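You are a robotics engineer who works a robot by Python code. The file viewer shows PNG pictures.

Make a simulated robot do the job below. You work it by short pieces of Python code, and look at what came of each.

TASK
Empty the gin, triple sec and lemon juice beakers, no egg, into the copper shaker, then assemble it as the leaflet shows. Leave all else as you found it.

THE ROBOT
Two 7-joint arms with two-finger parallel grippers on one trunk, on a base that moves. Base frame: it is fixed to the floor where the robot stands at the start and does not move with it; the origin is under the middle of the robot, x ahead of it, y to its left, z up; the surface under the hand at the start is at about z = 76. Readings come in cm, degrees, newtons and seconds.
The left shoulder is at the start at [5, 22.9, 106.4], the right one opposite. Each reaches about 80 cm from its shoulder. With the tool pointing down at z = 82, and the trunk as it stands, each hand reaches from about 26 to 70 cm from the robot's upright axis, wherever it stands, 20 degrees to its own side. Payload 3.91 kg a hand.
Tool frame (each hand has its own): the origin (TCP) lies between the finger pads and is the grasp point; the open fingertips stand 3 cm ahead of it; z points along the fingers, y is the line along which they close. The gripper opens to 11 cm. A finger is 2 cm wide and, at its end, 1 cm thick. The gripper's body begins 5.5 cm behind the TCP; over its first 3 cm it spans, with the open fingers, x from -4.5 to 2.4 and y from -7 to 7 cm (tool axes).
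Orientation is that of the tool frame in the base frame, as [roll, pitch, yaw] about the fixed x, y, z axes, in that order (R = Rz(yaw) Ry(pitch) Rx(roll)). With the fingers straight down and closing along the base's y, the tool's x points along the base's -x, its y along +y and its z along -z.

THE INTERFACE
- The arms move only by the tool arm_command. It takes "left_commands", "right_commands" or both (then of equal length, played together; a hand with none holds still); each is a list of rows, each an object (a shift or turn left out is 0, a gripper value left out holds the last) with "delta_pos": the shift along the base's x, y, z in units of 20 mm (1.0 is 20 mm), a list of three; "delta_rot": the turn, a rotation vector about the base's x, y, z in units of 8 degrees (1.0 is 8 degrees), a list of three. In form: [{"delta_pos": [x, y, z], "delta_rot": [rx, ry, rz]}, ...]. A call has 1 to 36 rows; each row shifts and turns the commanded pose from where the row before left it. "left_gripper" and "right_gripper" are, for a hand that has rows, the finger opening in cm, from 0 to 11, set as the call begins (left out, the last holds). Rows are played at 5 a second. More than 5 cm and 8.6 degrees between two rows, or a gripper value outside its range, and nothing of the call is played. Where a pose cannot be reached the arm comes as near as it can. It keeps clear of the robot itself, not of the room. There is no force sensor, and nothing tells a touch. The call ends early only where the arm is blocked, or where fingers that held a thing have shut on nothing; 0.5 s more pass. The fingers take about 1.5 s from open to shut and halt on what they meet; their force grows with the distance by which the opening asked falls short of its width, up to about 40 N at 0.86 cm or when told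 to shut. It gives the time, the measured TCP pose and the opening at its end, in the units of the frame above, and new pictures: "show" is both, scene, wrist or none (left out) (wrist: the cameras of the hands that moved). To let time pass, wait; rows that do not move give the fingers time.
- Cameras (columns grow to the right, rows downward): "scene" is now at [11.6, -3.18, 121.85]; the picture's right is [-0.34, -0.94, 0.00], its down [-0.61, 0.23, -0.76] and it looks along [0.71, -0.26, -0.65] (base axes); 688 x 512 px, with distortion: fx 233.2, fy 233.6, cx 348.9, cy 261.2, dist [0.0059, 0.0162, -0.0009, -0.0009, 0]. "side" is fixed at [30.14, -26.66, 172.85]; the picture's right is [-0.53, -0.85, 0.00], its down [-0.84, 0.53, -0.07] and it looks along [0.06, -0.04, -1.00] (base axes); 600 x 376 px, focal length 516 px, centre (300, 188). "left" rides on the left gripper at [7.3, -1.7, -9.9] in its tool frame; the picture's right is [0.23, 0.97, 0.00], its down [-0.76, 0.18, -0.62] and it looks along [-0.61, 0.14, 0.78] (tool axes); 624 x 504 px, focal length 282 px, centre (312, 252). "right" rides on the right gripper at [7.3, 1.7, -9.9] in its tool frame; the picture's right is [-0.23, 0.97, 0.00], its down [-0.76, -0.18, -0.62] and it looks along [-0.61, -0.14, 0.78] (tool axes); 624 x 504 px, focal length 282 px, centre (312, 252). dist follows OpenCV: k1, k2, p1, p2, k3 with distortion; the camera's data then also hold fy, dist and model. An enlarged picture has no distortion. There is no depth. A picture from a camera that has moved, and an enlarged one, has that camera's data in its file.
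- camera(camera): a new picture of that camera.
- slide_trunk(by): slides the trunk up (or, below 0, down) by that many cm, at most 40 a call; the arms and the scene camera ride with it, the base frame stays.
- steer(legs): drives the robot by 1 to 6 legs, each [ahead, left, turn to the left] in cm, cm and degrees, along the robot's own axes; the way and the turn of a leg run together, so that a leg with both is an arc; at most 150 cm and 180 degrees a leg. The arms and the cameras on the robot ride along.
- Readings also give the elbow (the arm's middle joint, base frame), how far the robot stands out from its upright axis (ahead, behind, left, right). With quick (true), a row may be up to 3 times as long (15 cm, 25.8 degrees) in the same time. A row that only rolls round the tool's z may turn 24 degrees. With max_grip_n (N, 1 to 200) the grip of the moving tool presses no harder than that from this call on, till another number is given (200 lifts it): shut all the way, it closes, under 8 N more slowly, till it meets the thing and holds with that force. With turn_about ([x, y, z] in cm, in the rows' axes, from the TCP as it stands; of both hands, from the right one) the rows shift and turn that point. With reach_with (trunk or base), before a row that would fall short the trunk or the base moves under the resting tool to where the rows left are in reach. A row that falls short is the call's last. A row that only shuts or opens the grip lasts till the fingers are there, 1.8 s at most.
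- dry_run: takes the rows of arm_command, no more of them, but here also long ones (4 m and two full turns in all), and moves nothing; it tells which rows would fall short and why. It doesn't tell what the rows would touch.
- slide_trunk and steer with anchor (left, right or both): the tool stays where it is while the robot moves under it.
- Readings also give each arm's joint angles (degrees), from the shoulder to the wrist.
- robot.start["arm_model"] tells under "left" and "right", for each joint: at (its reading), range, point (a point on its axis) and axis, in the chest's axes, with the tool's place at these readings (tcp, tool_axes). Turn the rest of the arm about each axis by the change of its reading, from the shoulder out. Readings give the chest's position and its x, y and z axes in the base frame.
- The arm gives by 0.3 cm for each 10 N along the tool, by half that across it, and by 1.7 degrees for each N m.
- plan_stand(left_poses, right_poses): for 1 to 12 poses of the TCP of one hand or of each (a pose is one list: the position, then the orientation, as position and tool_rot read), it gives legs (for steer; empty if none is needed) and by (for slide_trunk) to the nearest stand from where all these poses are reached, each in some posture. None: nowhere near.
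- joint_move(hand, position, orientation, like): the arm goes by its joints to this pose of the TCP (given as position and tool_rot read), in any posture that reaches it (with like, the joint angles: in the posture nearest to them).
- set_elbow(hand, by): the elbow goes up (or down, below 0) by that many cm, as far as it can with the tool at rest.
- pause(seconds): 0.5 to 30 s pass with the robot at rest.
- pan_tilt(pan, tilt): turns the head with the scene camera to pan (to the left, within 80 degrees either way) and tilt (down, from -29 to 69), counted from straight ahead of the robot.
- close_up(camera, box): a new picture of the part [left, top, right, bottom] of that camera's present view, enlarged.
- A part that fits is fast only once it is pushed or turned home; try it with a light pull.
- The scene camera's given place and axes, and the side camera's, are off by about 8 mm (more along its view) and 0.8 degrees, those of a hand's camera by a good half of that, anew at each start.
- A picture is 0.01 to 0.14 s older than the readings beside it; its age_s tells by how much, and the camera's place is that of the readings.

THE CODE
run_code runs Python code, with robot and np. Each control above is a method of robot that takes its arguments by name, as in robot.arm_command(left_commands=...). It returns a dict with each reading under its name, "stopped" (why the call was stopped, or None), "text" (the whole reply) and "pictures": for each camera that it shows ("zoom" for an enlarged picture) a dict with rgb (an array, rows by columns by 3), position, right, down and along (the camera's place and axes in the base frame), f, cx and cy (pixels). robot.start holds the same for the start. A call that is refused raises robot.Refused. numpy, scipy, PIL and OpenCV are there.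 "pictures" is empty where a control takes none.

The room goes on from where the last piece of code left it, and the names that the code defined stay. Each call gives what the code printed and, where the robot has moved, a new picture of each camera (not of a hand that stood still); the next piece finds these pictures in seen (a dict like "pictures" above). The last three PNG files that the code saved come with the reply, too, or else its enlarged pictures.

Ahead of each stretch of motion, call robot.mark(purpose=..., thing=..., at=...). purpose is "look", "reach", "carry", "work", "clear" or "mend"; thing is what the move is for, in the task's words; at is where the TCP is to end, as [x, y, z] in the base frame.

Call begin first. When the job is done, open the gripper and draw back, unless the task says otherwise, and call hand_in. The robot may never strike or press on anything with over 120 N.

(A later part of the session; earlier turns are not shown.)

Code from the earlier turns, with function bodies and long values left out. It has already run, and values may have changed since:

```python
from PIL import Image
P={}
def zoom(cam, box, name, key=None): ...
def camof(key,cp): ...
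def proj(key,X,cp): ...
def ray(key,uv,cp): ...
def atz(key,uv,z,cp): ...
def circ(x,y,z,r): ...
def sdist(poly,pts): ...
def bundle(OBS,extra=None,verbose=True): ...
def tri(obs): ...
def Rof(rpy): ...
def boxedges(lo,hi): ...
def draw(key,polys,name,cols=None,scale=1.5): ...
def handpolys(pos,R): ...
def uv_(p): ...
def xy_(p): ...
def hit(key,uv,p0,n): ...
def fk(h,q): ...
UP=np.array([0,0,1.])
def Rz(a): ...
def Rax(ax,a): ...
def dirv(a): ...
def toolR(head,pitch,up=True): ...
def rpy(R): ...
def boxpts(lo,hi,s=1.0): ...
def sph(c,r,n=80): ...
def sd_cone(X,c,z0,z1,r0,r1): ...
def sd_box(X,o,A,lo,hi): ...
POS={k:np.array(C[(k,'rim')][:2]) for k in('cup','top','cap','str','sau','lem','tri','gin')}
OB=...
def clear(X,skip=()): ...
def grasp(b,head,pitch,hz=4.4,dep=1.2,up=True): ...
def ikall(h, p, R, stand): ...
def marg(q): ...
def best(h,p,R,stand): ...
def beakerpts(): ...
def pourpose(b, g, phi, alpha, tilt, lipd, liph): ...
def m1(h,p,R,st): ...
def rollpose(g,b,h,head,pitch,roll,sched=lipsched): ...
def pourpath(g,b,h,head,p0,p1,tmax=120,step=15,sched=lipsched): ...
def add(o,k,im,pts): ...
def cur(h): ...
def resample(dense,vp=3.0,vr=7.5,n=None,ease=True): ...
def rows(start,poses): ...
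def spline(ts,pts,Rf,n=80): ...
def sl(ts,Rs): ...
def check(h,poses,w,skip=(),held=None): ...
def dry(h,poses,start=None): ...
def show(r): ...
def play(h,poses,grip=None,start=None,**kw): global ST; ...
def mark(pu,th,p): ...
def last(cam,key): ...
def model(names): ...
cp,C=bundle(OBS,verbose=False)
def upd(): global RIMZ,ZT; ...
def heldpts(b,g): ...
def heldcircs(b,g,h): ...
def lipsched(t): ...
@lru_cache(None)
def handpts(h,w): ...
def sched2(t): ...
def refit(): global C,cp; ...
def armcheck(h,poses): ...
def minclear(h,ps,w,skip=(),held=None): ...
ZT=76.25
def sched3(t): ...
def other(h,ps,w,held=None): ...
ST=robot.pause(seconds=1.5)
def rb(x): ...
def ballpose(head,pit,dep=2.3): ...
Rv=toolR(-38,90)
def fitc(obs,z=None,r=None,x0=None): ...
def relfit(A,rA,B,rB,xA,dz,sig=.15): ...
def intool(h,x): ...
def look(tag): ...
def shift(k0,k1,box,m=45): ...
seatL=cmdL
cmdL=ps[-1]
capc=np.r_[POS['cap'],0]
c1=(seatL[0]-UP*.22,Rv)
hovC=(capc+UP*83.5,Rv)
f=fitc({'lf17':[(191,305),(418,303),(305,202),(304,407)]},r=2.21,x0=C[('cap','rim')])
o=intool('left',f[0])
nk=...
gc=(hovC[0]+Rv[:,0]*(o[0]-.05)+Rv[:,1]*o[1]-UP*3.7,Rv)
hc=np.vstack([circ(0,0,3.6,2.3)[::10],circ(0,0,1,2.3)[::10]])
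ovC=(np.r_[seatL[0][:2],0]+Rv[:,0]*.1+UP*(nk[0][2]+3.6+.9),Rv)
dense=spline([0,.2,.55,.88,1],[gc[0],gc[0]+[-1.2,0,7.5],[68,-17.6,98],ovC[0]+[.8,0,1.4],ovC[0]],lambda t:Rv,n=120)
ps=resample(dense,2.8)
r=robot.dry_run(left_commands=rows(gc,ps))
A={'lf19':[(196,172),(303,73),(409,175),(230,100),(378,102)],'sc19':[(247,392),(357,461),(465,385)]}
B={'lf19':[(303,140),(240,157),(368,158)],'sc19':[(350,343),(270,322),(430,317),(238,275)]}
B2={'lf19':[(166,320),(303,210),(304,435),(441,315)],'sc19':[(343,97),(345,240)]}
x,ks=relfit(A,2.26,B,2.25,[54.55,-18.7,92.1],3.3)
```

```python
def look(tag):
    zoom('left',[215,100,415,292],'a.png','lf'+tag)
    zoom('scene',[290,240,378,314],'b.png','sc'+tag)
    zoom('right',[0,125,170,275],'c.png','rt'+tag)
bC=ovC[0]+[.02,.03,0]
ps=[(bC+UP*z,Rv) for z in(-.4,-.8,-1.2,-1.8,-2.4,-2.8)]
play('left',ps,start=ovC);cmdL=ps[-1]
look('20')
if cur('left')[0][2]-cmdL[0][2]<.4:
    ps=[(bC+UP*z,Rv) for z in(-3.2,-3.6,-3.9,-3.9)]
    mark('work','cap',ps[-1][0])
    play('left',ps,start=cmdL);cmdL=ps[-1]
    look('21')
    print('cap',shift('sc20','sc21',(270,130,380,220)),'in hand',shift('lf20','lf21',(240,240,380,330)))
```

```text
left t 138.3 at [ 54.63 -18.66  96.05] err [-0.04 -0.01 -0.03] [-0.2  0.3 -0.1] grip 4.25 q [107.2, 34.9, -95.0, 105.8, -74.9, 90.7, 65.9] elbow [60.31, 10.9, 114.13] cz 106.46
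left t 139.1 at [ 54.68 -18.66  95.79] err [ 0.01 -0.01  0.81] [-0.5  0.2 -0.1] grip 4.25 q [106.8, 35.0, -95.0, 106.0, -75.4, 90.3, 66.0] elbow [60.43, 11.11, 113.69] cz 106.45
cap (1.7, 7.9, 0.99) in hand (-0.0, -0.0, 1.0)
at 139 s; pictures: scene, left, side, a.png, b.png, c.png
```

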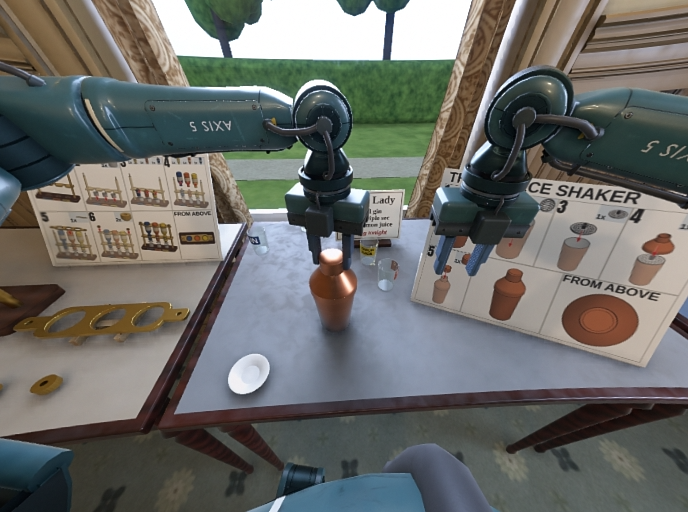

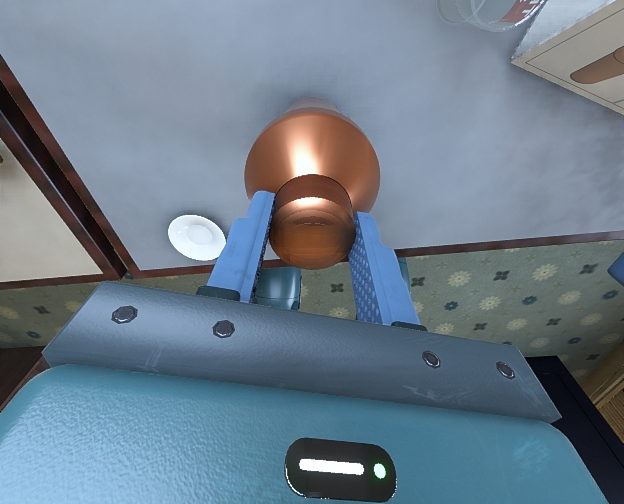

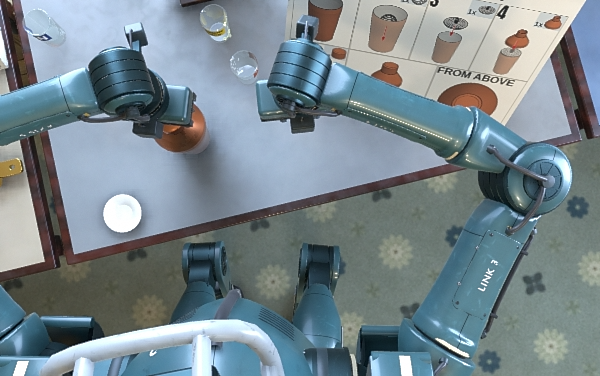

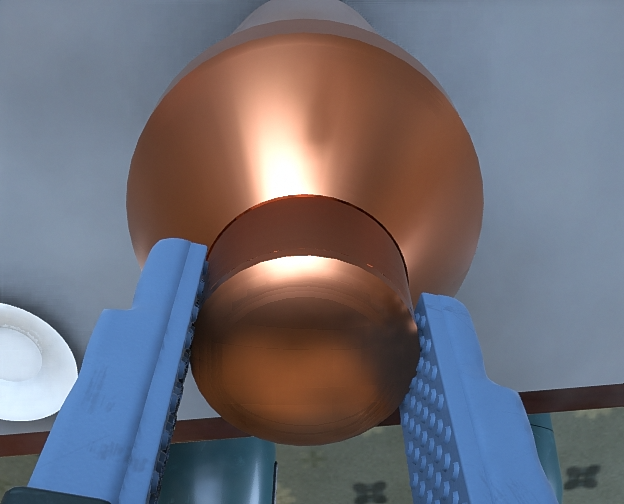

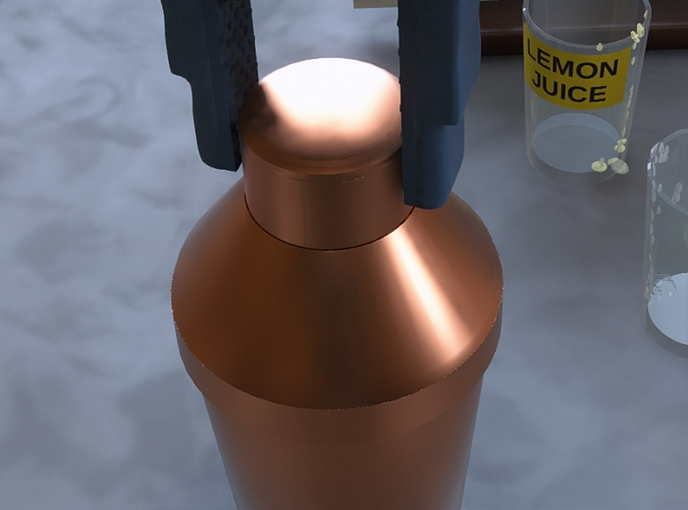

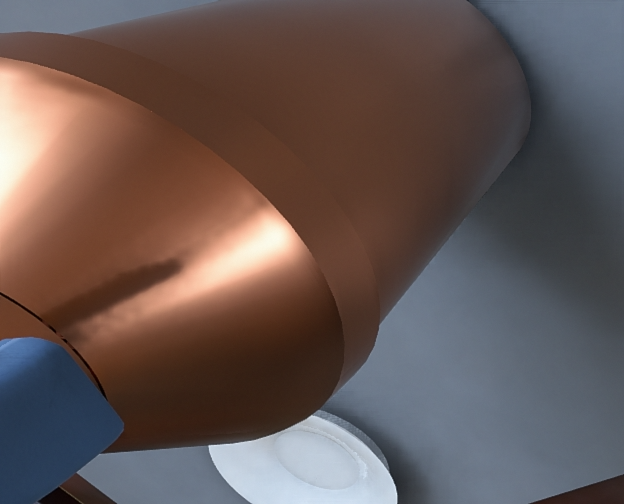

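```python
ps=[(bC+UP*z,Rv) for z in(-3.35,-2.9,-2.45)]
mark('work','cap',ps[-1][0])
play('left',ps,start=cmdL);cmdL=ps[-1]
look('22')
print('cap',shift('sc21','sc22',(270,130,380,220)),'skirt',shift('sc21','sc22',(160,280,260,420)),'top in hand',shift('lf21','lf22',(200,10,420,70),10),'cup base',shift('rt21','rt22',(450,10,560,200)))
```

```text
left t 140.2 at [ 54.59 -18.72  96.31] err [-0.08 -0.07 -0.12] [-0.2  0.3 -0.1] grip 4.25 q [107.3, 34.8, -94.6, 105.7, -74.6, 91.1, 65.9] elbow [60.19, 10.95, 114.1] cz 106.4
cap (-2.6, -15.7, 1.0) skirt (-4.9, -12.1, 1.0) top in hand (0.9, -0.3, 0.98) cup base (-2.8, 6.5, 0.98)
at 140 s; pictures: scene, left, side, a.png, b.png, c.png
```

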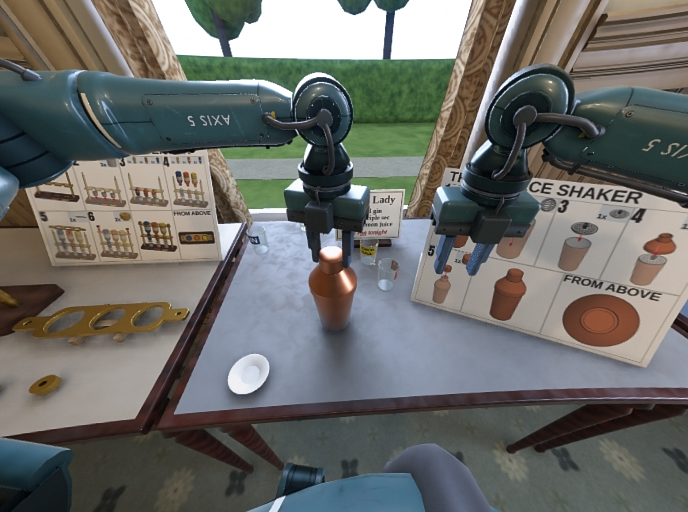

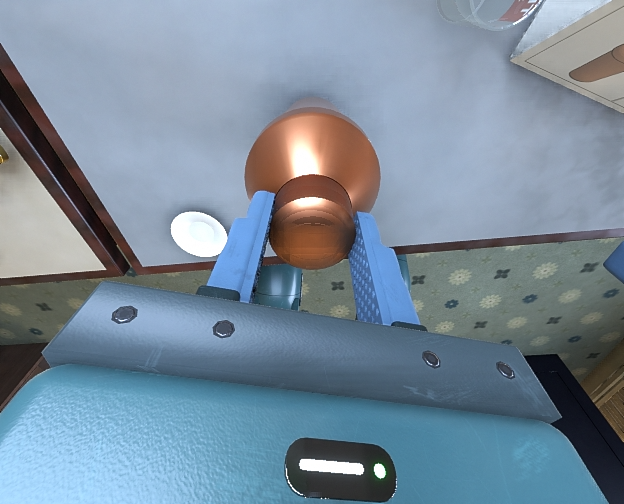

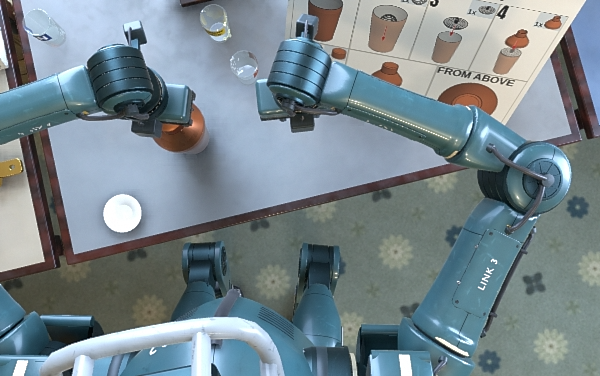

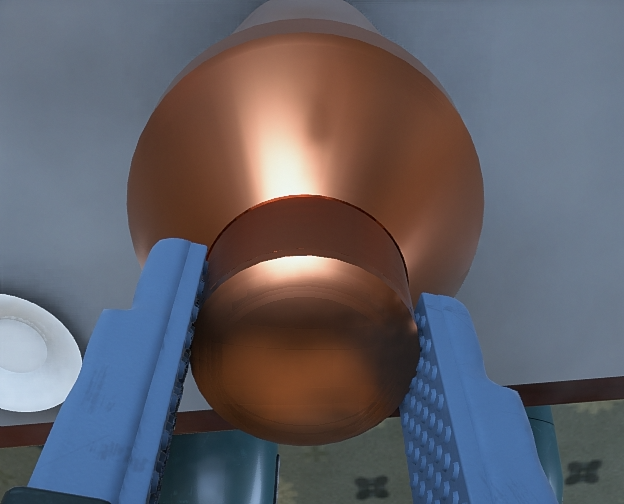

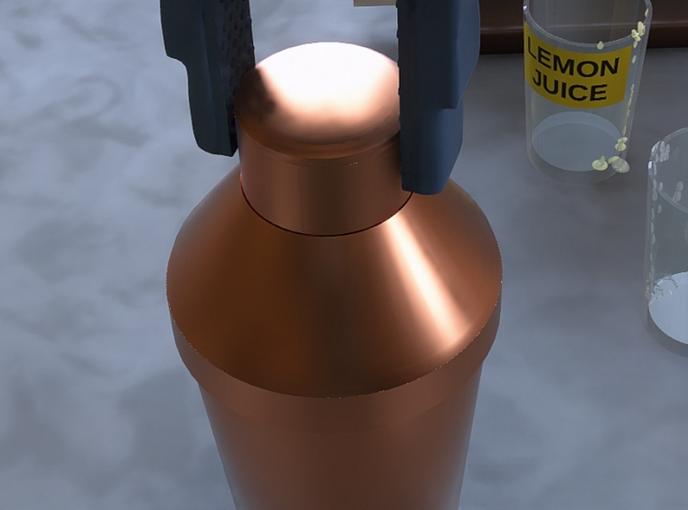

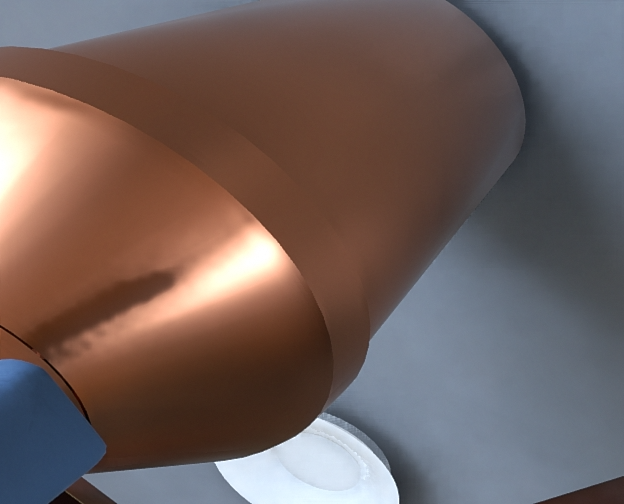

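```python
OB.pop('cap')
OB['cup']=lambda X:np.minimum.reduce([sd_cone(X,POS['cup'],ZT,88.8,3.3,4.6),sd_cone(X,POS['cup'],88.8,92.1,4.5,2.3),sd_cone(X,POS['cup'],ZT,94.9,2.27,2.27)])
c1=(bC-UP*3.03,Rv);endL=np.array([60,-3,101.])
ps=resample(spline([0,.3,1],[c1[0],c1[0]+[0,.15,4.2],endL],lambda t:Rv),2.6)
check('left',ps,8.0)
r=robot.dry_run(left_commands=rows(cmdL,ps));print(r['text'])
assert 'every row is in reach' in r['text'] and minclear('left',ps,8.0)>1.0
play('left',[(bC-UP*2.8,Rv),c1],start=cmdL)
mark('clear','cap',endL)
play('left',[c1]*2,start=c1,grip=8.0)
play('left',ps,start=c1)
zoom('scene',[215,190,435,400],'a.png')
zoom('side',[10,0,330,240],'b.png')
last('side','sdE')
Image.fromarray(np.vstack([P['sd0']['rgb'],P['sdE']['rgb']])).save('c.png')
```

```text
10 rows; clearance 1.7cup 1.8cup 2.6cup 2.8cup 2.9cup 3.3cup 5.0cup 7.1cup 8.9cup 9.6cup
every row is in reach
left t 140.8 at [ 54.65 -18.77  95.92] err [-0.02 -0.12  0.07] [-0.2  0.2 -0.1] grip 4.25 q [106.8, 34.9, -94.9, 105.9, -75.3, 90.6, 66.0] elbow [60.52, 11.05, 113.83] cz 106.42
left t 142.0 at [ 54.66 -18.65  95.73] err [-0.01  0.   -0.12] [-0.2  0.2 -0.1] grip 7.96 q [106.7, 34.9, -94.9, 106.0, -75.4, 90.5, 66.0] elbow [60.52, 11.05, 113.83] cz 106.41
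left t 144.4 at [ 60.09  -2.83 101.03] err [0.09 0.17 0.03] [-0.2  0.2 -0.2] grip 7.96 q [113.4, 63.8, -91.0, 115.4, -71.6, 103.2, 49.1] elbow [56.95, 26.26, 112.29] cz 106.35
at 144 s; pictures: scene, left, side, a.png, b.png, c.png
```

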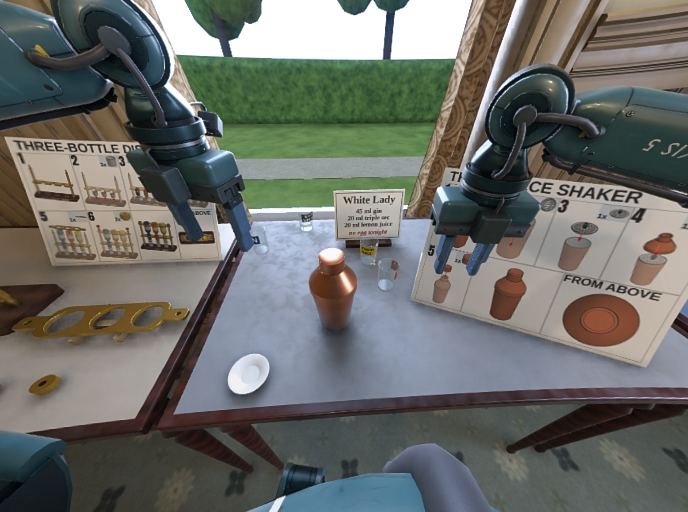

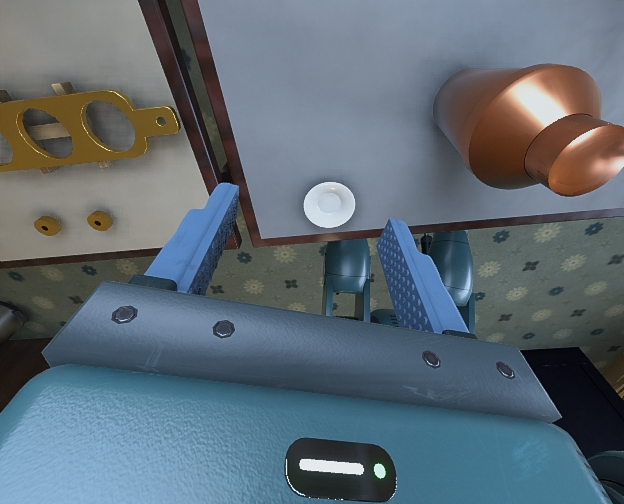

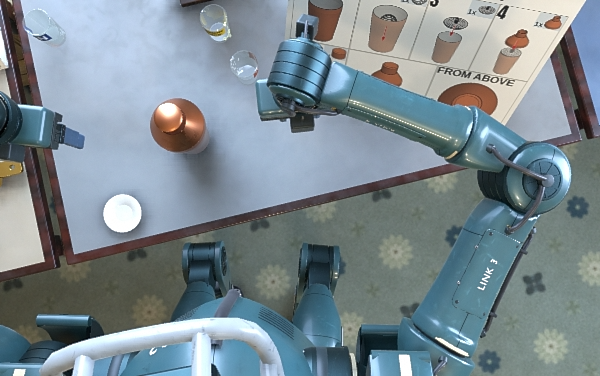

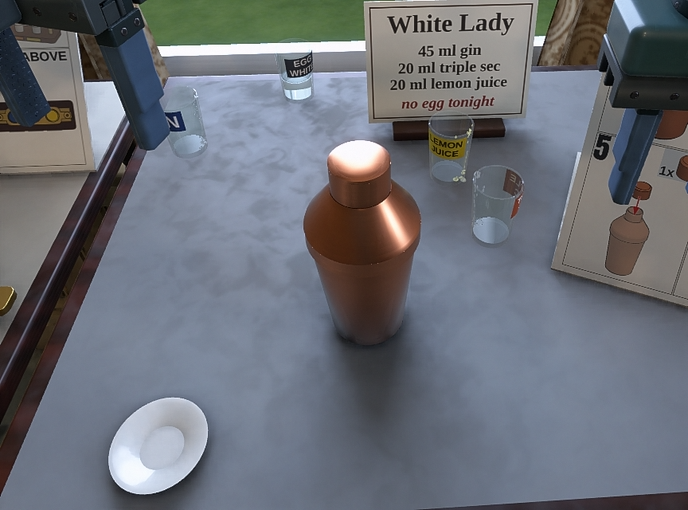

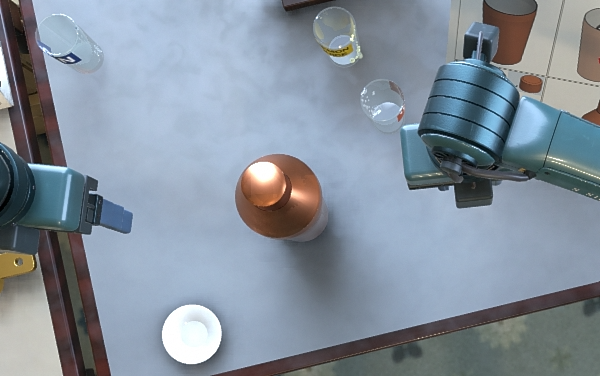

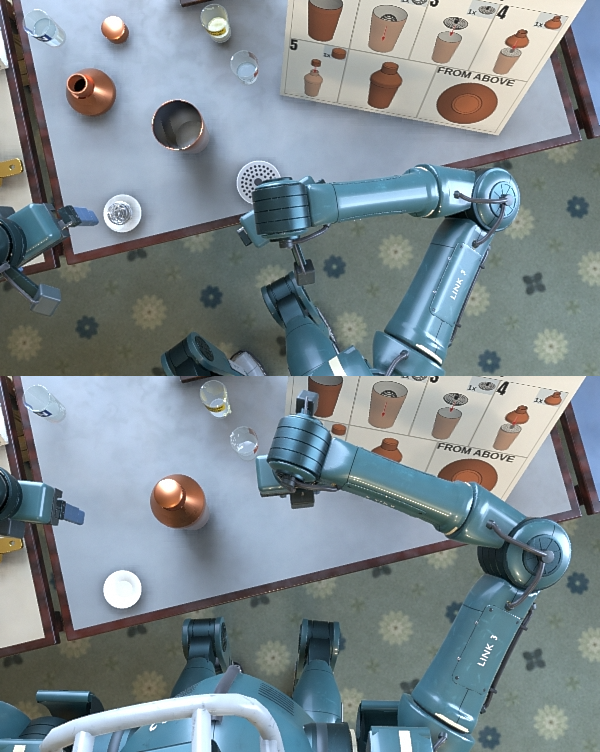

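Request:
hand_in()

```text
Handed in.
```

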